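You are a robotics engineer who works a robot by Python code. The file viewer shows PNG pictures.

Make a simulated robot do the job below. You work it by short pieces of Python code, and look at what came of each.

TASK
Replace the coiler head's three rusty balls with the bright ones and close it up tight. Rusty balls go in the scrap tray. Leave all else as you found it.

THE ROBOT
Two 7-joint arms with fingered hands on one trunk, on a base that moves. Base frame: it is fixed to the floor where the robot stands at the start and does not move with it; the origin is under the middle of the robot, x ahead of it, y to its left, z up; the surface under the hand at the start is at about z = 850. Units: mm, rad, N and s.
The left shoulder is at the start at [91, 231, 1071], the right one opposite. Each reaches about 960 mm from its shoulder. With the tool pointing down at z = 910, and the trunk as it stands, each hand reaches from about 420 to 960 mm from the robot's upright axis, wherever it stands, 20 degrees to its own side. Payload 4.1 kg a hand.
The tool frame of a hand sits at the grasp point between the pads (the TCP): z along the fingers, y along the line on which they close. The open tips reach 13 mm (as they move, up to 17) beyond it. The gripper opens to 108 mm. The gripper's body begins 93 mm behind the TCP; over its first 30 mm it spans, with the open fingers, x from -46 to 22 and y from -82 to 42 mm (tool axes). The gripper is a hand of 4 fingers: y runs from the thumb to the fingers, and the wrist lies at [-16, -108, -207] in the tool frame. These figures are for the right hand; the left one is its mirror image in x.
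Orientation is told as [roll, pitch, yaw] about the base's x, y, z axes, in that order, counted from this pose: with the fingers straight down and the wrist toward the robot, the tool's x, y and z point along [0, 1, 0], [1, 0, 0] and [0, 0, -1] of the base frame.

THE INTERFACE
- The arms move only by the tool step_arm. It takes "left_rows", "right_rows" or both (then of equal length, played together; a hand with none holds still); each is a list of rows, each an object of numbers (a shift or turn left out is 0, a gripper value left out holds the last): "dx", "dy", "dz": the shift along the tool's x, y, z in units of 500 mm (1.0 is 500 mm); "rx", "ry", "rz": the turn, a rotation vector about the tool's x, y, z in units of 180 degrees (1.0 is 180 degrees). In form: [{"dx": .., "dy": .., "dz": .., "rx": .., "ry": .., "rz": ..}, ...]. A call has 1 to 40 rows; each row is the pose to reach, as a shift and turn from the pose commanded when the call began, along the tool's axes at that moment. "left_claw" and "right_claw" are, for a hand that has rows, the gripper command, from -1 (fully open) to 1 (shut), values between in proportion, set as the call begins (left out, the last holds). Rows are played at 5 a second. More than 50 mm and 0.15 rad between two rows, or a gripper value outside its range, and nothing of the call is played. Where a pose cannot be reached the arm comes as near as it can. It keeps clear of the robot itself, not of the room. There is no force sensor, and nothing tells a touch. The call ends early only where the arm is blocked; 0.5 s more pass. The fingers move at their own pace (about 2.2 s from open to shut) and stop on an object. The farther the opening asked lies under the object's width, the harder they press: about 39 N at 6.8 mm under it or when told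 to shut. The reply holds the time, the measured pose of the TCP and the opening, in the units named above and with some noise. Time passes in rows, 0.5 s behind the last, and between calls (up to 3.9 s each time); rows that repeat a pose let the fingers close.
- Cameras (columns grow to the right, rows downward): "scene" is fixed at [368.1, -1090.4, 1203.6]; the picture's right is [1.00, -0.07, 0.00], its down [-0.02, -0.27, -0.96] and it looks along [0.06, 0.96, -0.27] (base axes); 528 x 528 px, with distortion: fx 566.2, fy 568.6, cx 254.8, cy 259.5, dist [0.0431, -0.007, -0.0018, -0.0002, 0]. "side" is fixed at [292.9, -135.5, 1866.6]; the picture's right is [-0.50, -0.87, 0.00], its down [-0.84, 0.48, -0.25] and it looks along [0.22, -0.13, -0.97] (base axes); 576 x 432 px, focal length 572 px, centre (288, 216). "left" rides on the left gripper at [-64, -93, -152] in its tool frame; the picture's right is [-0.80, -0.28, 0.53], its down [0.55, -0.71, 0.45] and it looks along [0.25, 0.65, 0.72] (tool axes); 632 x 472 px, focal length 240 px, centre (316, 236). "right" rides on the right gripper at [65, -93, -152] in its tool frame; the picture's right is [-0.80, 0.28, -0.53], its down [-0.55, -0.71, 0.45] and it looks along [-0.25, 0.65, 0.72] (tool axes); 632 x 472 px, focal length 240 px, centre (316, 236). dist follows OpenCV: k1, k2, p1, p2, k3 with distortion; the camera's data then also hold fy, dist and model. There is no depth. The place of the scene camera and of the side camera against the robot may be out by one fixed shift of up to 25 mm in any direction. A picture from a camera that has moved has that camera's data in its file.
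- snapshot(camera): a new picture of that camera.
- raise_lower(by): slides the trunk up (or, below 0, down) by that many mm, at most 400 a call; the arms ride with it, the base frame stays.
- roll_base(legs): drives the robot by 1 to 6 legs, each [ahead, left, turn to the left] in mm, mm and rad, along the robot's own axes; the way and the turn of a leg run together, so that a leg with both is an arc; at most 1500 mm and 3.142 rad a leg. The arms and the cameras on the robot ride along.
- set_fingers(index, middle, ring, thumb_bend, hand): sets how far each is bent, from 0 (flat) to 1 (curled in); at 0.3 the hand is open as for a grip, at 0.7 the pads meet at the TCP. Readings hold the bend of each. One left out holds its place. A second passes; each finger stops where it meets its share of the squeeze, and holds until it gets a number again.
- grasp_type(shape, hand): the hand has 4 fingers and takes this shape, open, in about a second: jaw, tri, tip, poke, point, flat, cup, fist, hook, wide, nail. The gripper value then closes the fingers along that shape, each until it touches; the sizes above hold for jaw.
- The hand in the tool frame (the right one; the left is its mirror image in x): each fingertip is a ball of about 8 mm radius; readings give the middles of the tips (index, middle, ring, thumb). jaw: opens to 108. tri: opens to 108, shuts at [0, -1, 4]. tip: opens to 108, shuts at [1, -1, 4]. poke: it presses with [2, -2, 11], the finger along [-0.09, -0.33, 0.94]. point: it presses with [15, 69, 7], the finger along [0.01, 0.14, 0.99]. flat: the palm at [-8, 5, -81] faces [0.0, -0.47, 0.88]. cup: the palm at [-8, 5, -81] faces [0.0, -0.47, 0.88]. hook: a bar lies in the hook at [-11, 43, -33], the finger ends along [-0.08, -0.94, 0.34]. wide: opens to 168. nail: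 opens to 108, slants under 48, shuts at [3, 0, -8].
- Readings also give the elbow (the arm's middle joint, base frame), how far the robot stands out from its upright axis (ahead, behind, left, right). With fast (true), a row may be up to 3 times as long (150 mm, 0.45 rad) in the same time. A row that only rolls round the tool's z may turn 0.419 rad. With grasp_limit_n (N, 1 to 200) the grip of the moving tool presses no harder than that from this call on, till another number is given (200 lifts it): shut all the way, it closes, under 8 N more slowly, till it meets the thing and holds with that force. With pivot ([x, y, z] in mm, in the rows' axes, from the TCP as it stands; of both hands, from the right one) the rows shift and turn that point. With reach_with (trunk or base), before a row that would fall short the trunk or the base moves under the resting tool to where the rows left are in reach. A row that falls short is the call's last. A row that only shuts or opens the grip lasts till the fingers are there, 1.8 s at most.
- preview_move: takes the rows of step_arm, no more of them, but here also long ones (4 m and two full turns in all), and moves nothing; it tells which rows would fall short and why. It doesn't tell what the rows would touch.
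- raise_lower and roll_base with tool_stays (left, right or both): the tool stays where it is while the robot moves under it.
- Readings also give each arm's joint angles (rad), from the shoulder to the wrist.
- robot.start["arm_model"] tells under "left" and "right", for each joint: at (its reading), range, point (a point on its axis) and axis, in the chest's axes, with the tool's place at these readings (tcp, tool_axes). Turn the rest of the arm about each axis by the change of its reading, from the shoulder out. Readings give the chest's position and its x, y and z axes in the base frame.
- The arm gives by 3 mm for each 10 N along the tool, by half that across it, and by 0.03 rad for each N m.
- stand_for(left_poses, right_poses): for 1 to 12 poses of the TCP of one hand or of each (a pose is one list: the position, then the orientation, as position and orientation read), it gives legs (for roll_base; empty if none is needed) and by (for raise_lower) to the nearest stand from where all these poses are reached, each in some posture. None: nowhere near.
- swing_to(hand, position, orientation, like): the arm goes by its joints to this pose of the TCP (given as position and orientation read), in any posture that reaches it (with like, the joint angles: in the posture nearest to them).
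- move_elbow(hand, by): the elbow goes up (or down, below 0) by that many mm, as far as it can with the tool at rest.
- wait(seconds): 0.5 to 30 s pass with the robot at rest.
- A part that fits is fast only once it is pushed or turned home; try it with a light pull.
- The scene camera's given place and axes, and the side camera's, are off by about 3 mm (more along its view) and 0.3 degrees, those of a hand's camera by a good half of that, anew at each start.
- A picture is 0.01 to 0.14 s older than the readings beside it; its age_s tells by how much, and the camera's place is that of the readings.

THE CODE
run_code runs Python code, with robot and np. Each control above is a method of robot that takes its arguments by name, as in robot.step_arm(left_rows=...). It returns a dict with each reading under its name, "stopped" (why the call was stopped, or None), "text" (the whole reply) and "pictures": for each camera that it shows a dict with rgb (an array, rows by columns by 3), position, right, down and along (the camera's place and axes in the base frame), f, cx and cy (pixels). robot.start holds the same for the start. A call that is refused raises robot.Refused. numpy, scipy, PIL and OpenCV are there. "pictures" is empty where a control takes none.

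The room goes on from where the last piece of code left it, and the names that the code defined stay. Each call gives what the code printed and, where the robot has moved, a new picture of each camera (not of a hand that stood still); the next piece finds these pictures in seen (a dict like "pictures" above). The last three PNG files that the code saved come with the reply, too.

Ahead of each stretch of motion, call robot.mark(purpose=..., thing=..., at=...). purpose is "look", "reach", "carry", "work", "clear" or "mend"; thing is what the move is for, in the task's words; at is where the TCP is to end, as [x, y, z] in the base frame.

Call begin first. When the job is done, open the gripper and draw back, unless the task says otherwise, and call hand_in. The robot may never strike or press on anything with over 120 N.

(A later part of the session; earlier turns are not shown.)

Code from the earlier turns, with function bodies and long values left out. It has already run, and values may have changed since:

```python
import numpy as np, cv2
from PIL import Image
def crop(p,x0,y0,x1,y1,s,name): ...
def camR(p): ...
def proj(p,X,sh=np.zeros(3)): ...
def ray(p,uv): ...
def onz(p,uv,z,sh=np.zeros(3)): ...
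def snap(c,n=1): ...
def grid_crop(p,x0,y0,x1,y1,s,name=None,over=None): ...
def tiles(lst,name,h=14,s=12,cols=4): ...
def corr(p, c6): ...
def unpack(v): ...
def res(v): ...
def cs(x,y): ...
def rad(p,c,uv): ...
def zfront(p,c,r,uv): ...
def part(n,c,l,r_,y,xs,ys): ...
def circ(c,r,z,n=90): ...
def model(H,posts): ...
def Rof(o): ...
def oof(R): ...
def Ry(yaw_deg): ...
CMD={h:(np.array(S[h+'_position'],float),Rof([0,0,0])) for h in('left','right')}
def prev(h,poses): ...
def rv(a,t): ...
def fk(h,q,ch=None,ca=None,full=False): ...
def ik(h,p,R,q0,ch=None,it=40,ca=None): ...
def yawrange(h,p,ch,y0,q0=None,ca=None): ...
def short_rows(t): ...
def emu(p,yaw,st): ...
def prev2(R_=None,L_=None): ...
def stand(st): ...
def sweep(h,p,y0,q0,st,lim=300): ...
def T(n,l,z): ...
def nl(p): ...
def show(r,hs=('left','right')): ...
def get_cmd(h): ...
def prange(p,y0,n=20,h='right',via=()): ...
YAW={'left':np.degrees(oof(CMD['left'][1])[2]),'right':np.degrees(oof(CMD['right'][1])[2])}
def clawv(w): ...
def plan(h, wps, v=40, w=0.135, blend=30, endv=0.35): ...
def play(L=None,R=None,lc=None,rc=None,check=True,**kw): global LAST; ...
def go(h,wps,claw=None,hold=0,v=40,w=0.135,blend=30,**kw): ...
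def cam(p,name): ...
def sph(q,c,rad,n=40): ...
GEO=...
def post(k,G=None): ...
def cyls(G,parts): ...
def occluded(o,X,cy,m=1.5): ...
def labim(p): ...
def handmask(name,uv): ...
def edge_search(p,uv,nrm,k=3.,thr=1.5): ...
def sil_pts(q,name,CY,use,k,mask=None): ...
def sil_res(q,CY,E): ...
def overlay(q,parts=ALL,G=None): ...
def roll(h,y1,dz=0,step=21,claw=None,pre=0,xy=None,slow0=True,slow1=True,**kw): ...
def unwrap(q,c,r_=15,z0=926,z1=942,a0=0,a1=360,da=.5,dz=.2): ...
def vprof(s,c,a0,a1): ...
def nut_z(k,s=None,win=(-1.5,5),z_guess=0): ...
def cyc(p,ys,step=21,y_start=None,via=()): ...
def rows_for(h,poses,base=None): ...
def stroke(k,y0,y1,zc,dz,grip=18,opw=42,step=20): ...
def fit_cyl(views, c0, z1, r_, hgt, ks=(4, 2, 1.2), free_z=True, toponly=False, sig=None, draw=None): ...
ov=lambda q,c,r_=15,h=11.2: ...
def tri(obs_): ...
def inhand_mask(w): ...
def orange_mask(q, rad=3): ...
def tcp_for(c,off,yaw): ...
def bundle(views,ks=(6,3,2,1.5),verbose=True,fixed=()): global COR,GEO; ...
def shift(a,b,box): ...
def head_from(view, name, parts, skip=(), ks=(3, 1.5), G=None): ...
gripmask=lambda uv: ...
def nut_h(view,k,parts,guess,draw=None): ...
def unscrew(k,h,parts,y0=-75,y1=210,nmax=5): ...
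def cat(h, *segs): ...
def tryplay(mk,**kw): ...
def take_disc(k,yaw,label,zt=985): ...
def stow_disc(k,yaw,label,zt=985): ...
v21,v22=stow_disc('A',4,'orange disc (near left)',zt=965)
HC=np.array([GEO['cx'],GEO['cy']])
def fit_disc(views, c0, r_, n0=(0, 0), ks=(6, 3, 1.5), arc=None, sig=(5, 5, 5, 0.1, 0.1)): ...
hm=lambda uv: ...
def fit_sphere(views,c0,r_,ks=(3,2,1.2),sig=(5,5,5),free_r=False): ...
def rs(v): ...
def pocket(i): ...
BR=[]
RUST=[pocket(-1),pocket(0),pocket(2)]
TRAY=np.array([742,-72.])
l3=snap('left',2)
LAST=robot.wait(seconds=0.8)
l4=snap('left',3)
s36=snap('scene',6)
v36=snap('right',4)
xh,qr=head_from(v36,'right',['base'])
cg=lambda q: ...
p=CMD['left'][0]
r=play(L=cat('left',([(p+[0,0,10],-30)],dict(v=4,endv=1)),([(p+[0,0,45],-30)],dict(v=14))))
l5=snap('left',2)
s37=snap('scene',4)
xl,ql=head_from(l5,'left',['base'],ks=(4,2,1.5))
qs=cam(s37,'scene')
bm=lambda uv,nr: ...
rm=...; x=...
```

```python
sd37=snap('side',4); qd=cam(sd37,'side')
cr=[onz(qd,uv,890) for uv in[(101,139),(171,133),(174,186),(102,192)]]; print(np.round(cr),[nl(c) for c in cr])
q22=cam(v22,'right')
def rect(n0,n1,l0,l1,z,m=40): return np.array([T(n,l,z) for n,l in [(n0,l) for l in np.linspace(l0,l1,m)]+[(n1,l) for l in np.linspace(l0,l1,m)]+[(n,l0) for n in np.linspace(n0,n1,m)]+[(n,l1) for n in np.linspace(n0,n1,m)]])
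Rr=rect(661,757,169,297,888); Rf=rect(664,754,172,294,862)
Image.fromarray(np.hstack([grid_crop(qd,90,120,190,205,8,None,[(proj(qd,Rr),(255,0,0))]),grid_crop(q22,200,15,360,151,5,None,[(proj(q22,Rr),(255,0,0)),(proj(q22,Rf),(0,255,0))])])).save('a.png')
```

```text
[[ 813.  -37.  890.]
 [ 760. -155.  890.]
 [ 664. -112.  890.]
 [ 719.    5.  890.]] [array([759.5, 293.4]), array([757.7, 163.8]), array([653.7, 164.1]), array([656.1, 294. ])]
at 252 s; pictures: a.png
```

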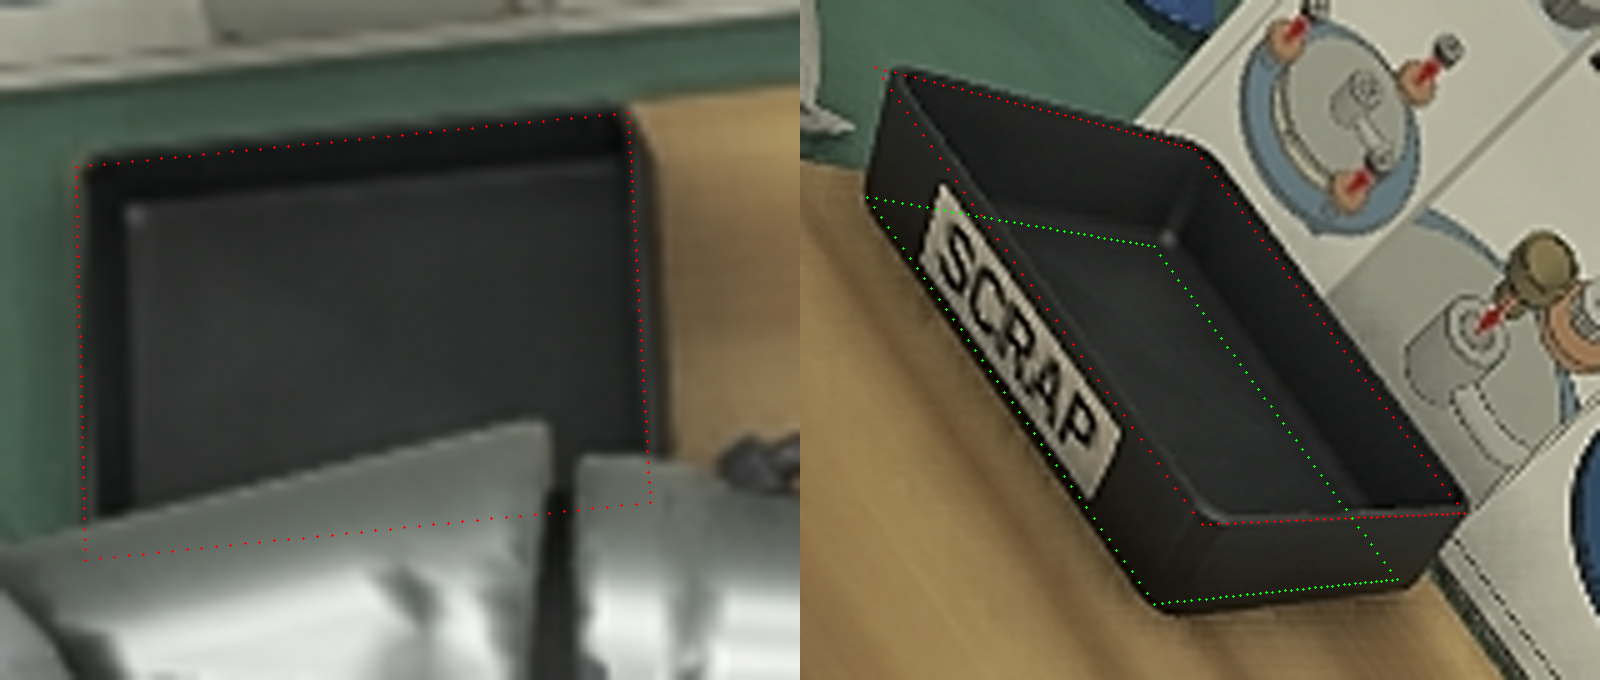

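```python
def to_tray(l_,zrel=882.6):
    p=CMD['left'][0]; t=T(708,l_,0)[:2]; y0=YAW['left']
    d=(t-p[:2])/np.linalg.norm(t-p[:2])
    play(L=cat('left',([(np.r_[p[:2]+d*8,970],y0),(np.r_[t-d*25,955],-20),(np.r_[t,935],-20),(np.r_[t,902],-20)],dict(v=34,blend=30,endv=.45)),([(np.r_[t,zrel],-20)],dict(v=9))))
    a=snap('left',1); print('held',LAST['left_gripper_width'])
    robot.mark(purpose='clear',thing='rusty ball in the scrap tray',at=[*map(float,t),930.])
    go('left',[(np.r_[t,zrel],-20)],claw=clawv(22),hold=1)
    return a,snap('left',1)
a,b=to_tray(260)
Image.fromarray(np.hstack([grid_crop(v,255,205,425,365,4) for v in(a,b)])).save('a.png')
```

```text
left t 256.2 pos [752.9, -46.7, 885.1] yaw -20.0 err [ 0.1 -0.2  2.5] [ 0.26 -0.28 -0.05] w 8.9 bend [0.69, 0.71, 1.0, 0.62]  
held 8.9
left t 257.9 pos [752.5, -46.6, 884.1] yaw -20.0 err [-0.3 -0.1  1.5] [ 0.3  -0.17 -0.05] w 22.3 bend [0.61, 0.62, 0.95, 0.62]
at 258 s; pictures: scene, left, side, a.png
```

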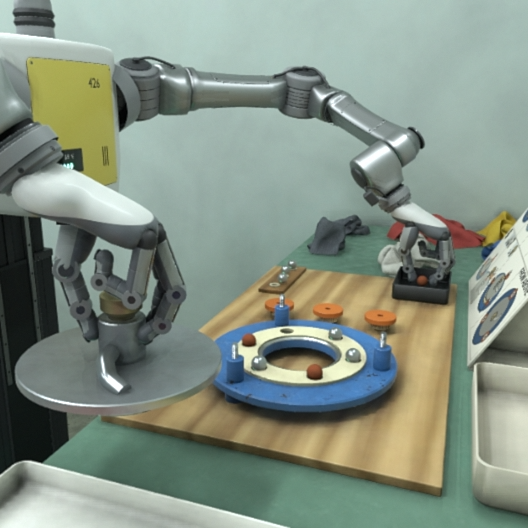

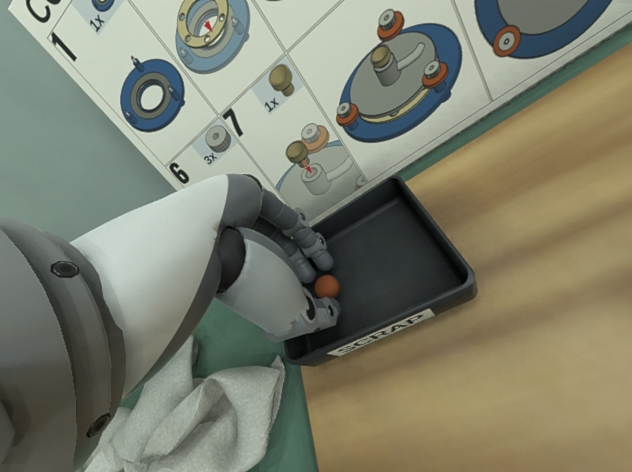

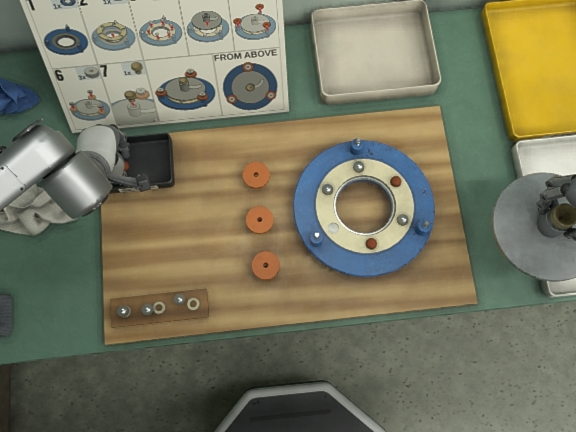

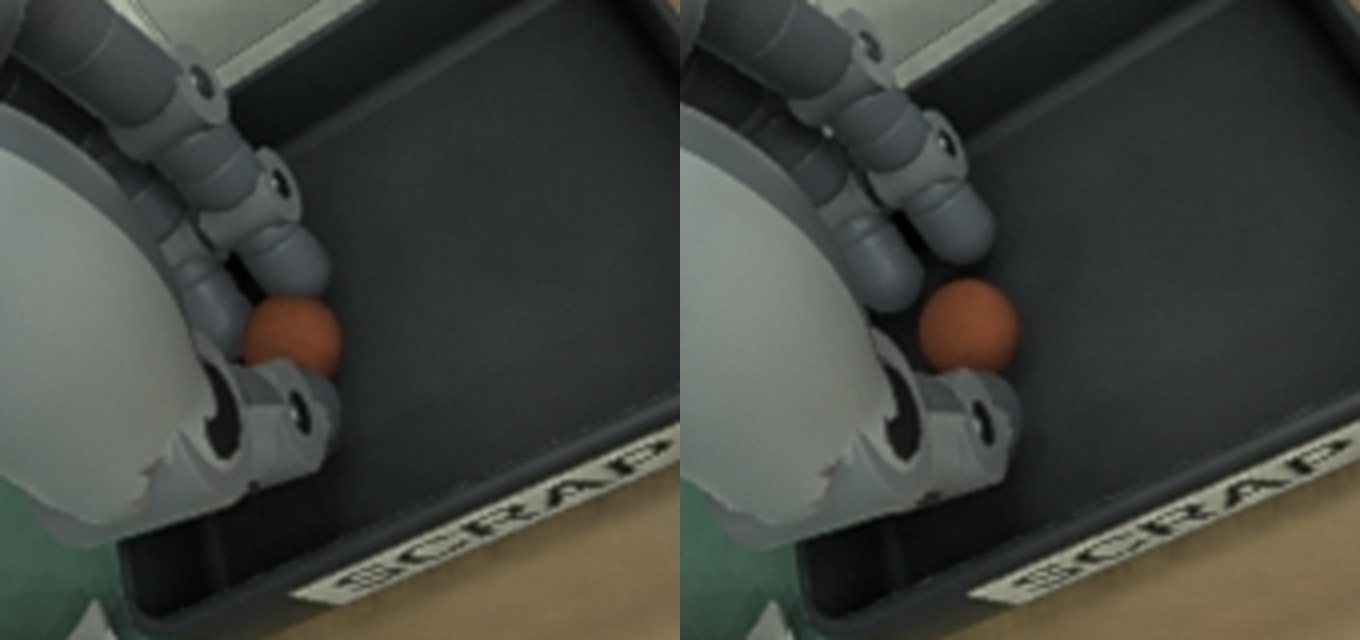

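```python
def plate_state():
    v=snap('right',2); q=cam(v,'right'); pt=np.array(LAST['right_position']); Rm=Rof(LAST['right_orientation'])
    # the camera rides with the hand: work in the hand's own frame
    qq=dict(q); c0=np.array(v['position'])-Rm@np.array([65,-93,-152.])
    x,E_,sd,X=fit_disc([(q,hm)],c0+[-1,0,-29.5],GEO['rp'],(-.015,.009),ks=(4,2,1.5)); return (x[:3]-c0).round(1),np.degrees(x[3:]).round(1)
print('plate',plate_state())
sd38=snap('side',6); qd=cam(sd38,'side')
for i in range(3):
    x,E_,sd,rm=fit_sphere([(qd,None)],BR[i][:3],10,sig=(5,5,.01)); print(i,x.round(1),(x-BR[i]).round(1))
def to_rack(i):
    p=CMD['left'][0]; t=tcp_for(BR[i],[0.5,1.0],-24)
    robot.mark(purpose='reach',thing='bright ball on the rack',at=[*map(float,t),887.3])
    play(L=cat('left',([(p+[0,0,25],-20)],dict(v=14,endv=1)),([(np.r_[p[:2],950],-20),(np.r_[t,950],-24),(np.r_[t,915],-24)],dict(v=38,blend=30))))
    v=snap('left',2); q=cam(v,'left'); x,E_,sd,rm=fit_sphere([(q,None)],BR[i][:3],10,ks=(4,2,1.2),sig=(5,5,.3)); print('ball',x.round(1),(x-BR[i]).round(1))
    grid_crop(q,280,235,400,355,7,'a.png',[(rm[0],(255,0,0))]); return x,v
xb,l6=to_rack(2)
```

```text
plate (array([ -1.6,   3.1, -29.1]), array([-0.1,  1.4]))
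0 [509.3  66.5 880.6  10. ] [-0.3  0.1 -0.   0. ]
1 [490.8  28.9 880.4  10. ] [-0.2 -0.  -0.   0. ]
2 [478.9 -26.9 880.3  10. ] [ 0.1 -0.2 -0.   0.1]
left t 261.9 pos [477.6, -28.1, 916.3] yaw -24.0 err [-0.1 -1.4  1.3] [0.06 0.29 0.05] w 22.1 bend [0.61, 0.62, 0.95, 0.62]  
ball [477.6 -27.1 880.2  10. ] [-1.3 -0.4 -0.1  0.1]
at 262 s; pictures: scene, left, side, a.png
```

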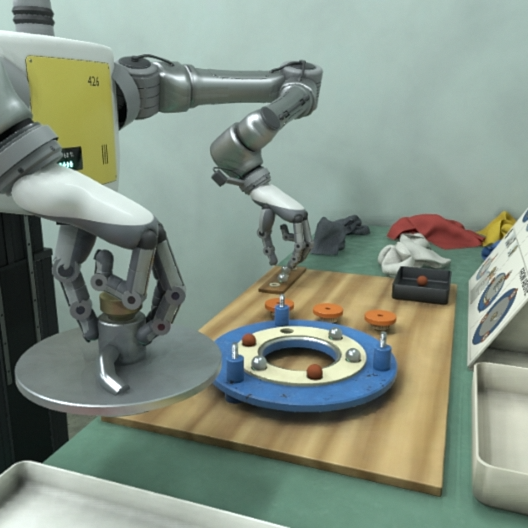

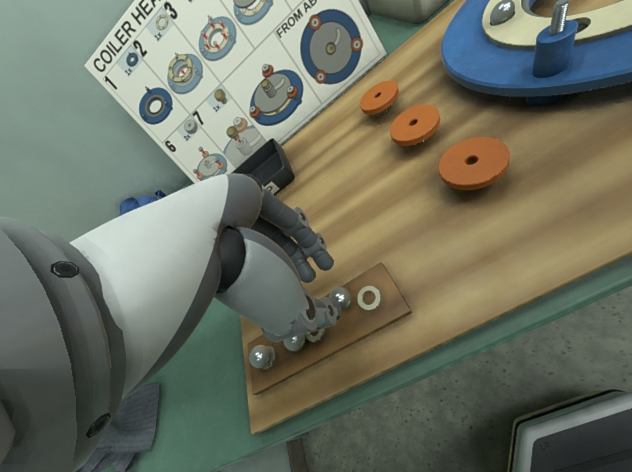

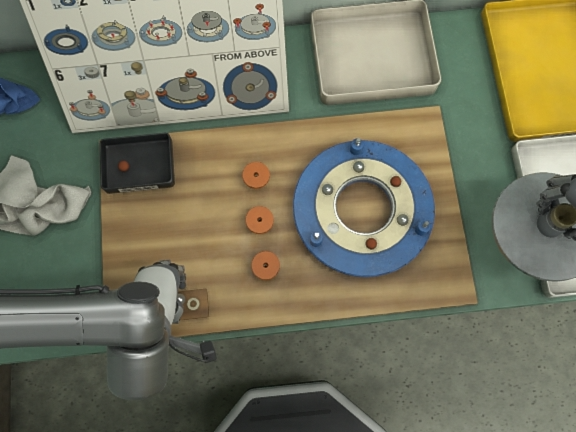

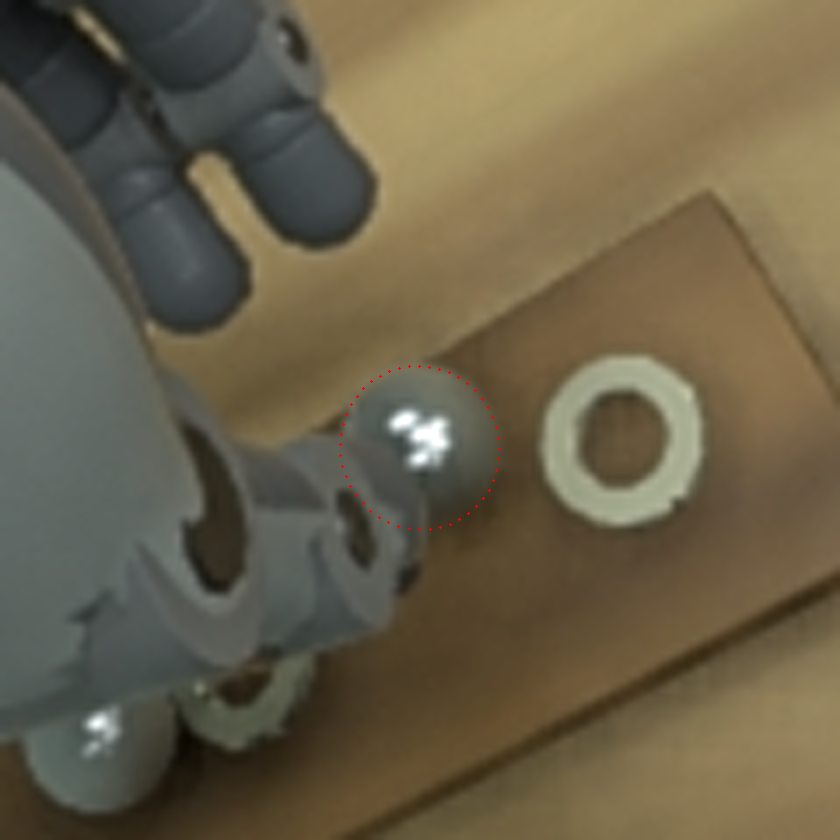

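```python
def pick_bright(i,c=None):
    c=BR[i][:2] if c is None else c
    t=tcp_for(c,[0.5,1.0],-24)
    go('left',[(np.r_[t,886.6],-24)],v=10,claw=clawv(32),hold=1)
    a=snap('left',1)
    r=go('left',[(np.r_[t,886.6],-24)],claw=1.0,hold=4,grasp_limit_n=10); print(r['left_fingertips'])
    return a,snap('left',1)
a,b=pick_bright(2,BR[2][:2]+[-.4,0])
Image.fromarray(np.hstack([grid_crop(v,275,235,385,345,7) for v in(a,b)])).save('a.png')
```

```text
left t 263.6 pos [476.5, -25.5, 887.4] yaw -24.0 err [-0.8  1.2  0.8] [0.06 0.29 0.05] w 29.9 bend [0.58, 0.58, 0.95, 0.59]  
left t 265.7 pos [476.5, -25.7, 887.6] yaw -24.0 err [-0.8  1.   1. ] [0.02 0.18 0.05] w 12.2 bend [0.66, 0.66, 1.0, 0.66]  
[[-8.2, 13.3, 4.5], [9.3, 14.4, 4.3], [27.3, -6.2, -69.7], [-0.6, -14.1, 2.7]]
at 266 s; pictures: scene, left, side, a.png
```

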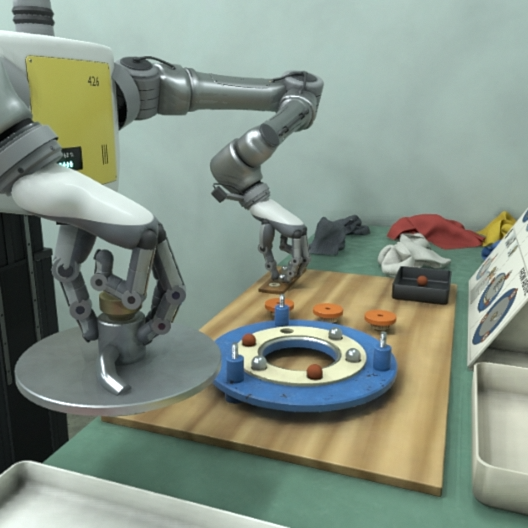

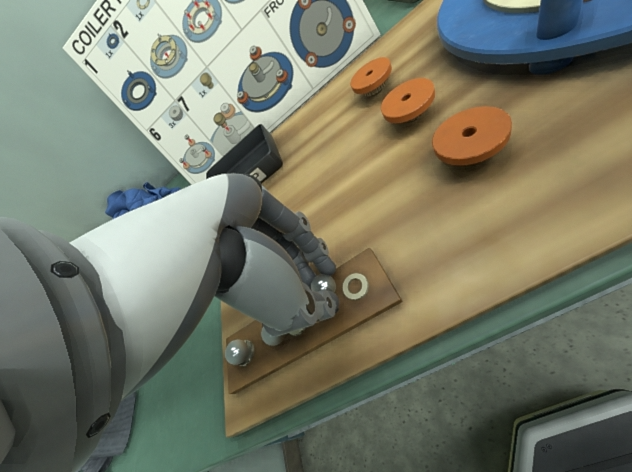

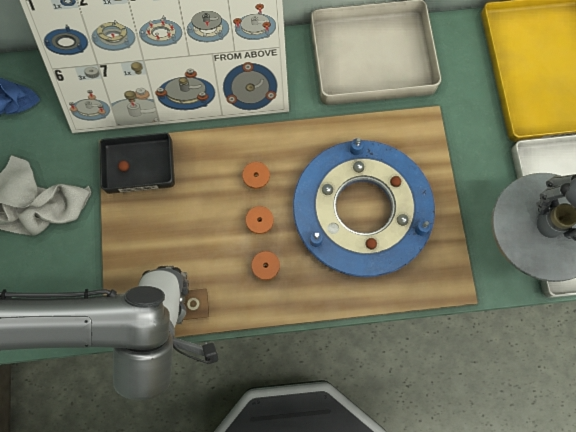

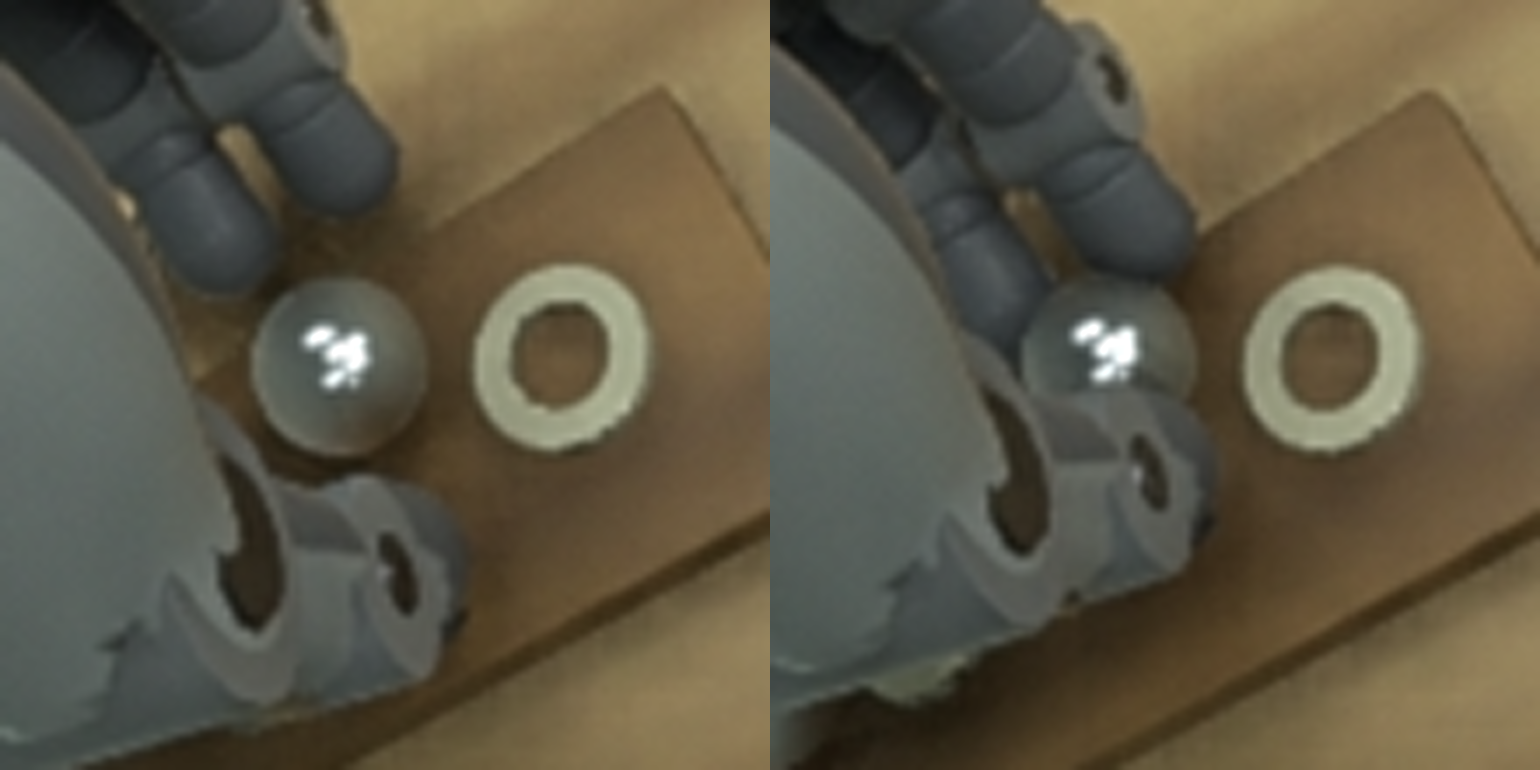

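```python
xl,ql5=head_from(l5,'left',['base'],ks=(4,2,1.5))
PK=onz(ql5,(275+467/6,145+955/6),890.6); print(PK,onz(cam(s37,'scene'),(235+466/9,265+593/9),890.6))
def ball_in_hand(guess=(0,1.5,7)):
    v=snap('left',2); s=snap('scene',4); vr=snap('right',2)
    xl,ql=head_from(v,'left',['base'],ks=(4,2,1.5)); qs=cam(s,'scene'); xh,qr=head_from(vr,'right',['base'])
    c0=CMD['left'][0]+Ry(YAW['left'])@np.array(guess,float)
    x,E_,sd,rm=fit_sphere([(ql,lambda uv,nr:(nr[:,1]>.3)|((nr[:,0]<-.2)&(nr[:,1]<0))),(qs,lambda uv,nr:(nr[:,0]>-.2)&(nr[:,1]<.6))],c0,10,sig=(2,2,1.5))
    off=Ry(YAW['left']).T@(x[:3]-CMD['left'][0]); print('ball',x.round(1),'off',off.round(1),'head seen',xl[:3].round(1))
    u,w=proj(qs,c0)[0].astype(int)
    Image.fromarray(np.hstack([grid_crop(ql,285,240,385,340,7,None,[(rm[0],(255,0,0))]),grid_crop(qs,u-25,w-18,u+25,w+32,14,None,[(rm[1],(255,0,0))])])).save('a.png')
    return x,off,ql
def to_head(c,yaw):
    p=CMD['left'][0]; t=tcp_for(c,[0,1.5],yaw); y0=YAW['left']
    robot.mark(purpose='carry',thing='bright ball',at=[*map(float,t),906.5])
    play(L=cat('left',([(p+[0,0,18],y0)],dict(v=9,endv=1)),([(np.r_[p[:2],972],y0),(np.r_[t,972],yaw),(np.r_[t,925],yaw)],dict(v=36,blend=30))))
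    print(LAST['left_fingertips'])
to_head(PK,-30); xb,off,ql=ball_in_hand()
```

```text
[ 453.01794543 -322.11785415  890.6       ] [ 453.2574197  -319.66457723  890.6       ]
left t 269.6 pos [453.2, -321.7, 925.9] yaw -30.0 err [ 1.5 -0.3  0.9] [ 0.1  -0.06  0.09] w 12.5 bend [0.66, 0.66, 1.0, 0.66]  
[[-8.2, 13.3, 4.5], [9.1, 14.3, 4.4], [26.9, -5.1, -71.5], [-0.6, -14.1, 2.7]]
ball [ 455.1 -322.3  915.5   10. ] off [0.9 3.4 9.5] head seen [-0.5  2.  -0.4]
at 270 s; pictures: scene, left, side, a.png
```

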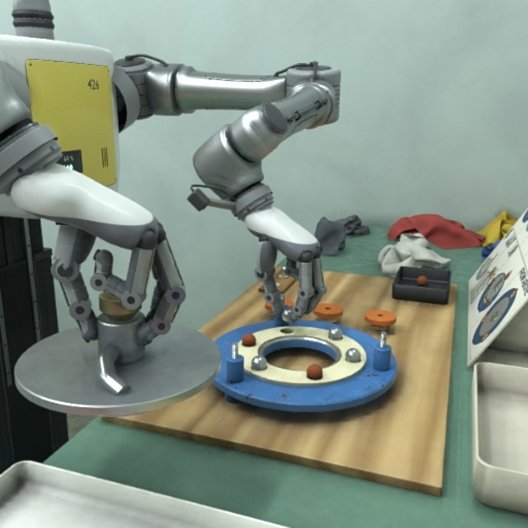

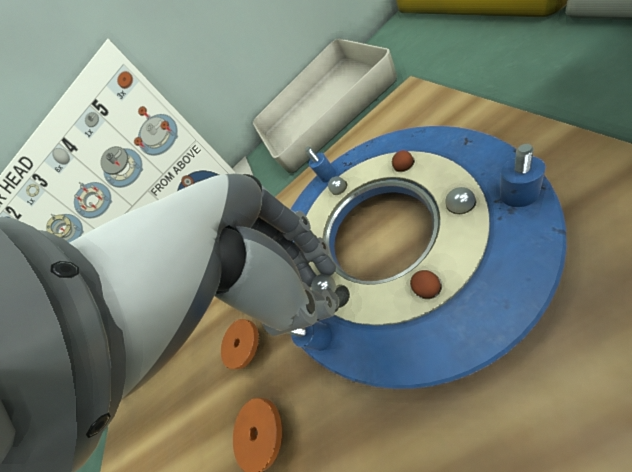

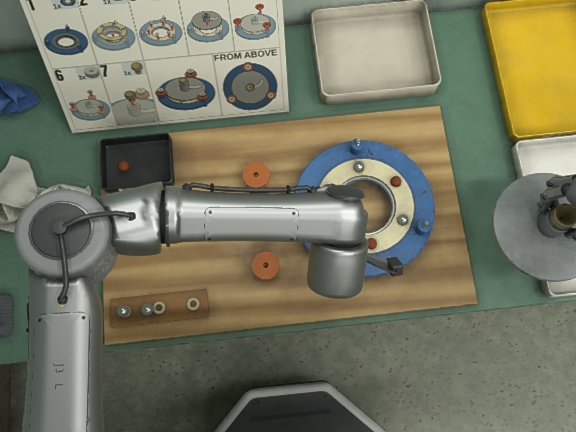

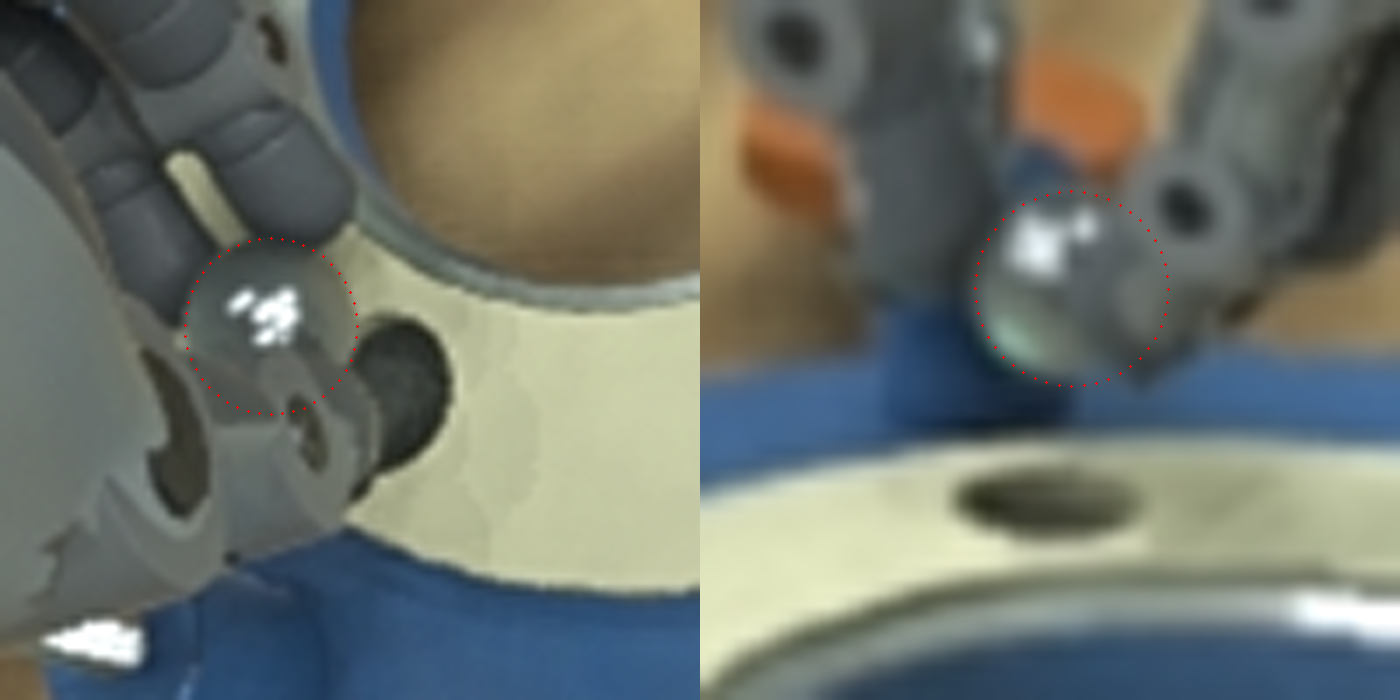

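```python
def seat_ball(c,off):
    yaw=YAW['left']; t=tcp_for(c,off[:2],yaw); z=max(906.6,897.2+off[2])
    go('left',[(np.r_[t,z+9],yaw),(np.r_[t,z],yaw)],v=7,blend=4)
    robot.mark(purpose='clear',thing='bright ball in the cage',at=[*map(float,t),935.])
    go('left',[(np.r_[t,z],yaw)],claw=clawv(28),hold=1)
    v=snap('left',2); s=snap('scene',4)
    xl,ql=head_from(v,'left',['base'],ks=(4,2,1.5)); qs=cam(s,'scene')
    x,E_,sd,rm=fit_sphere([(ql,lambda uv,nr:(nr[:,1]>.5)),(qs,lambda uv,nr:(nr[:,0]>.3)|(nr[:,1]>.4))],np.r_[c[:2],896],10,sig=(2,2,2)); print('ball',x.round(1))
    u,w=proj(qs,x[:3])[0].astype(int)
    Image.fromarray(np.hstack([grid_crop(ql,285,240,385,340,7,None,[(rm[0],(255,0,0))]),grid_crop(qs,u-25,w-25,u+25,w+25,14,None,[(rm[1],(255,0,0))])])).save('a.png')
    return v,s,ql
v,s,ql=seat_ball(np.array([453,-321.8]),off)
for i in(0,2):
    x,E_,sd,rm=fit_sphere([(ql,lambda uv,nr:(nr[:,1]>.2)&(nr[:,0]>-.2)),(cam(s,'scene'),lambda uv,nr:nr[:,1]>.4)],pocket(i),10); print(i,x.round(1),(x[:3]-pocket(i)).round(1))
```

```text
left t 270.9 pos [448.8, -321.2, 905.3] yaw -30.0 err [-0.8 -0.3 -1.4] [ 0.19  0.09 -0.14] w 12.1 bend [0.66, 0.66, 1.0, 0.66]  
left t 273.5 pos [450.4, -320.8, 906.5] yaw -30.0 err [ 0.8  0.1 -0.2] [ 0.1  -0.06  0.03] w 27.7 bend [0.59, 0.6, 0.95, 0.6]  
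ball [ 452.9 -322.2  894.8   10. ]
0 [ 395.2 -364.9  895.7   10. ] [-0.1 -0.5 -0.4]
2 [ 470.4 -464.1  895.9   10. ] [-0.  -0.3 -0.1]
at 274 s; pictures: scene, left, side, a.png
```

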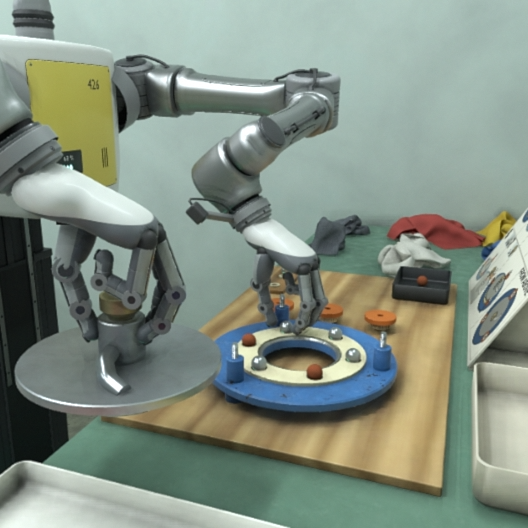

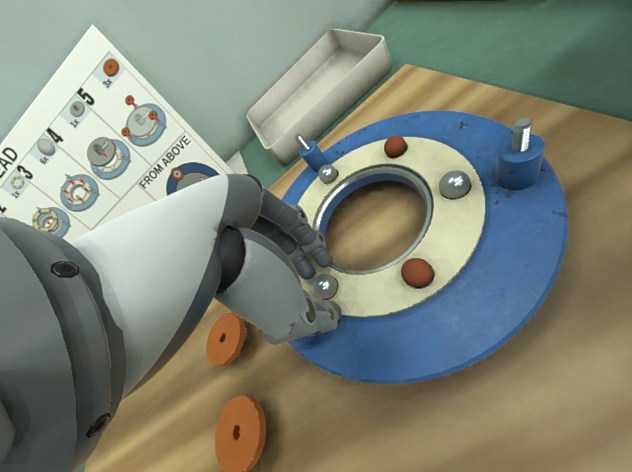

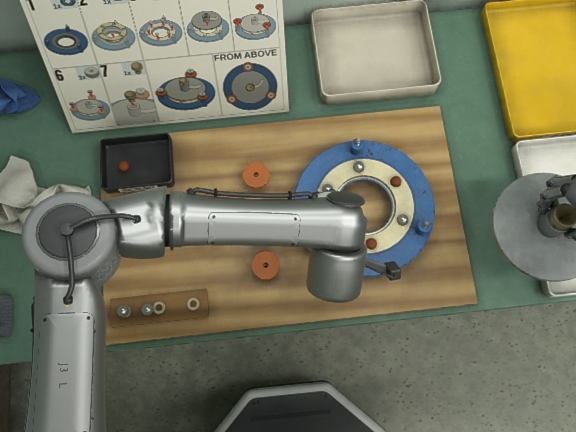

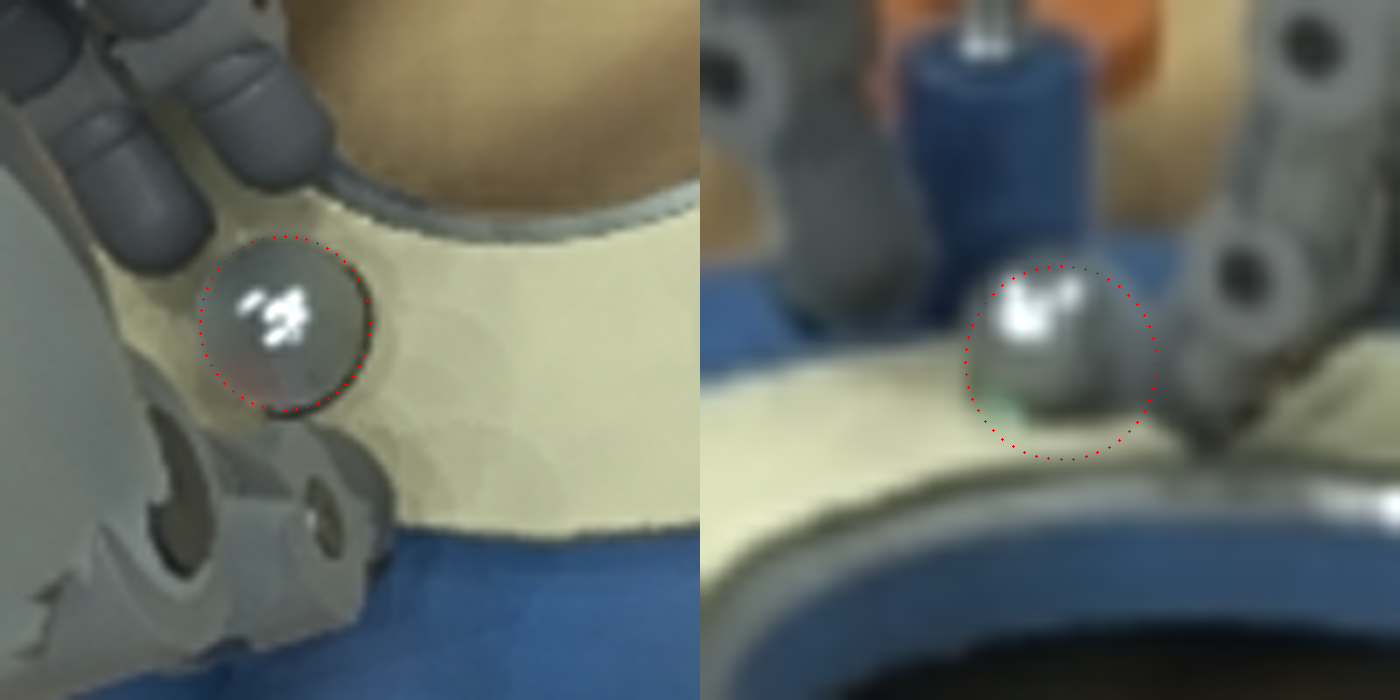

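```python
def pick_rusty(c,yaw,label,first=None,z=905.5):
    p=CMD['left'][0]; t=tcp_for(c,[0.5,0.5],yaw); y0=YAW['left']
    robot.mark(purpose='reach',thing=label,at=[*map(float,t),z])
    zt=first or 940
    play(L=cat('left',([(p+[0,0,14],y0)],dict(v=9,endv=1)),([(np.r_[p[:2],zt],y0),(np.r_[t,zt],yaw),(np.r_[t,918],yaw)],dict(v=30,blend=20,endv=.5)),([(np.r_[t,z],yaw)],dict(v=7))),lc=clawv(30))
    a=snap('left',2); xl,ql=head_from(a,'left',['base'],ks=(4,2,1.5)); print('head seen',xl[:3].round(1))
    tw=np.array(LAST['left_position'])-xl[:3]; print('tcp vs head',(tw-np.r_[t,z]).round(1))
    r=go('left',[(np.r_[t,z],yaw)],claw=1.0,hold=5,grasp_limit_n=12); print(r['left_fingertips'])
    b=snap('left',1); s=snap('scene',4); u,w=proj(cam(s,'scene'),c)[0].astype(int)
    Image.fromarray(np.hstack([grid_crop(a,285,240,385,340,5),grid_crop(b,285,240,385,340,5),grid_crop(s,u-25,w-25,u+25,w+25,10)])).save('a.png')
pick_rusty(np.array([395.2,-364.8,895.9]),-30,'second rusty ball',first=945)
```

```text
left t 276.0 pos [395.4, -364.1, 904.1] yaw -30.0 err [ 0.9  0.9 -1.4] [ 0.1  -0.06  0.03] w 28.9 bend [0.59, 0.59, 0.95, 0.6]  
head seen [0.7 1.4 0.2]
tcp vs head [ 0.2 -0.5 -1.6]
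left t 278.5 pos [394.5, -364.7, 907.0] yaw -30.0 err [-0.   0.3  1.5] [ 0.04 -0.16 -0.02] w 16.4 bend [0.64, 0.62, 1.0, 0.64]  
[[-9.1, 17.1, 3.8], [8.9, 16.7, 5.7], [26.9, -5.3, -71.2], [-1.3, -12.4, 2.2]]
at 279 s; pictures: scene, left, side, a.png
```

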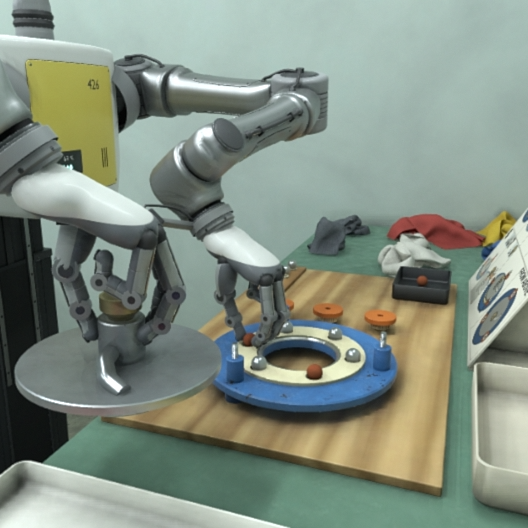

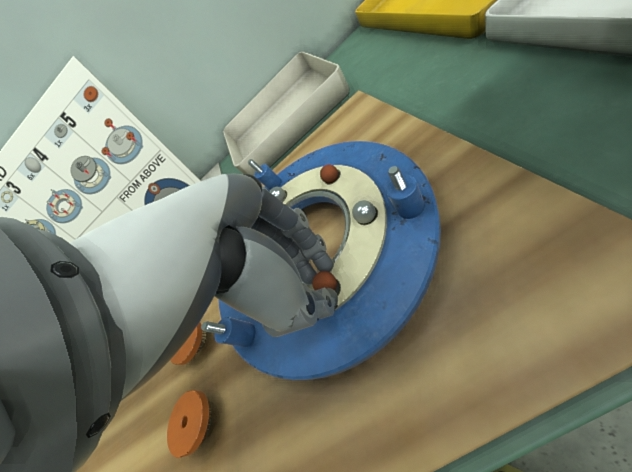

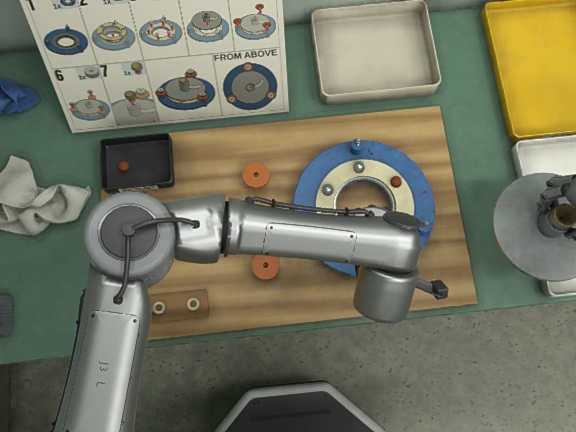

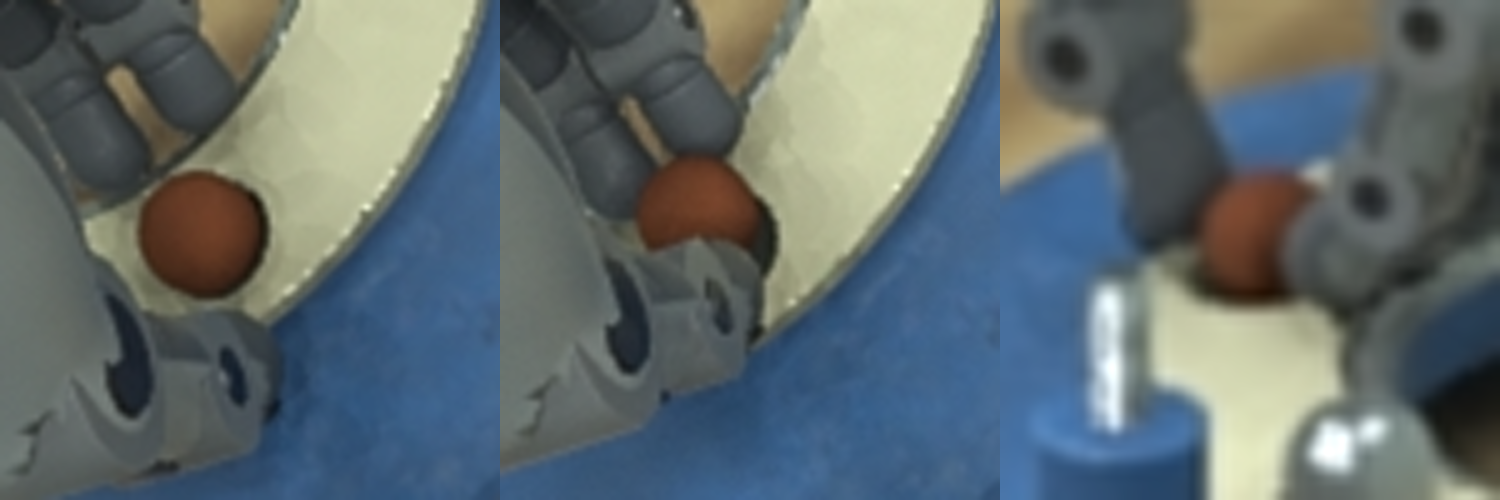

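```python
robot.mark(purpose='carry',thing='second rusty ball',at=[*map(float,T(708,230,885))])
def lift_rusty():
    p=CMD['left'][0]; y=YAW['left']
    r=play(L=cat('left',([(p+[0,0,10],y)],dict(v=4,endv=1)),([(p+[0,0,45],y)],dict(v=14)))); print(r['left_fingertips'])
    v=snap('left',2); s=snap('scene',4)
    xl,ql=head_from(v,'left',['base'],ks=(4,2,1.5)); qs=cam(s,'scene')
    x,E_,sd,rm=fit_sphere([(ql,bm),(qs,lambda uv,nr:(nr[:,0]>.2)&(nr[:,1]<.6))],CMD['left'][0]+Ry(y)@np.array([0,1,9]),10); print(x.round(1),Ry(y).T@(x[:3]-CMD['left'][0]))
    grid_crop(ql,255,145,490,365,6,'a.png',cg(ql)+[(rm[0],(255,0,0))])
    grid_crop(qs,225,265,365,395,8,'b.png',cg(qs)+[(rm[1],(255,0,0))])
    return ql,qs
ql,qs=lift_rusty()
```

```text
left t 280.4 pos [393.4, -363.8, 950.9] yaw -30.0 err [-1.1  1.2  0.4] [ 0.05 -0.03  0.03] w 0.1 bend [0.7, 0.71, 0.95, 0.7]  
[[-10.3, 6.6, 3.9], [10.0, 4.1, 4.1], [27.3, -7.4, -60.2], [-1.1, -5.6, 2.9]]
[ 398.2 -368.9  944.2   10. ] [-1.57168907  5.10652362  6.25590364]
at 280 s; pictures: scene, left, side, a.png, b.png
```

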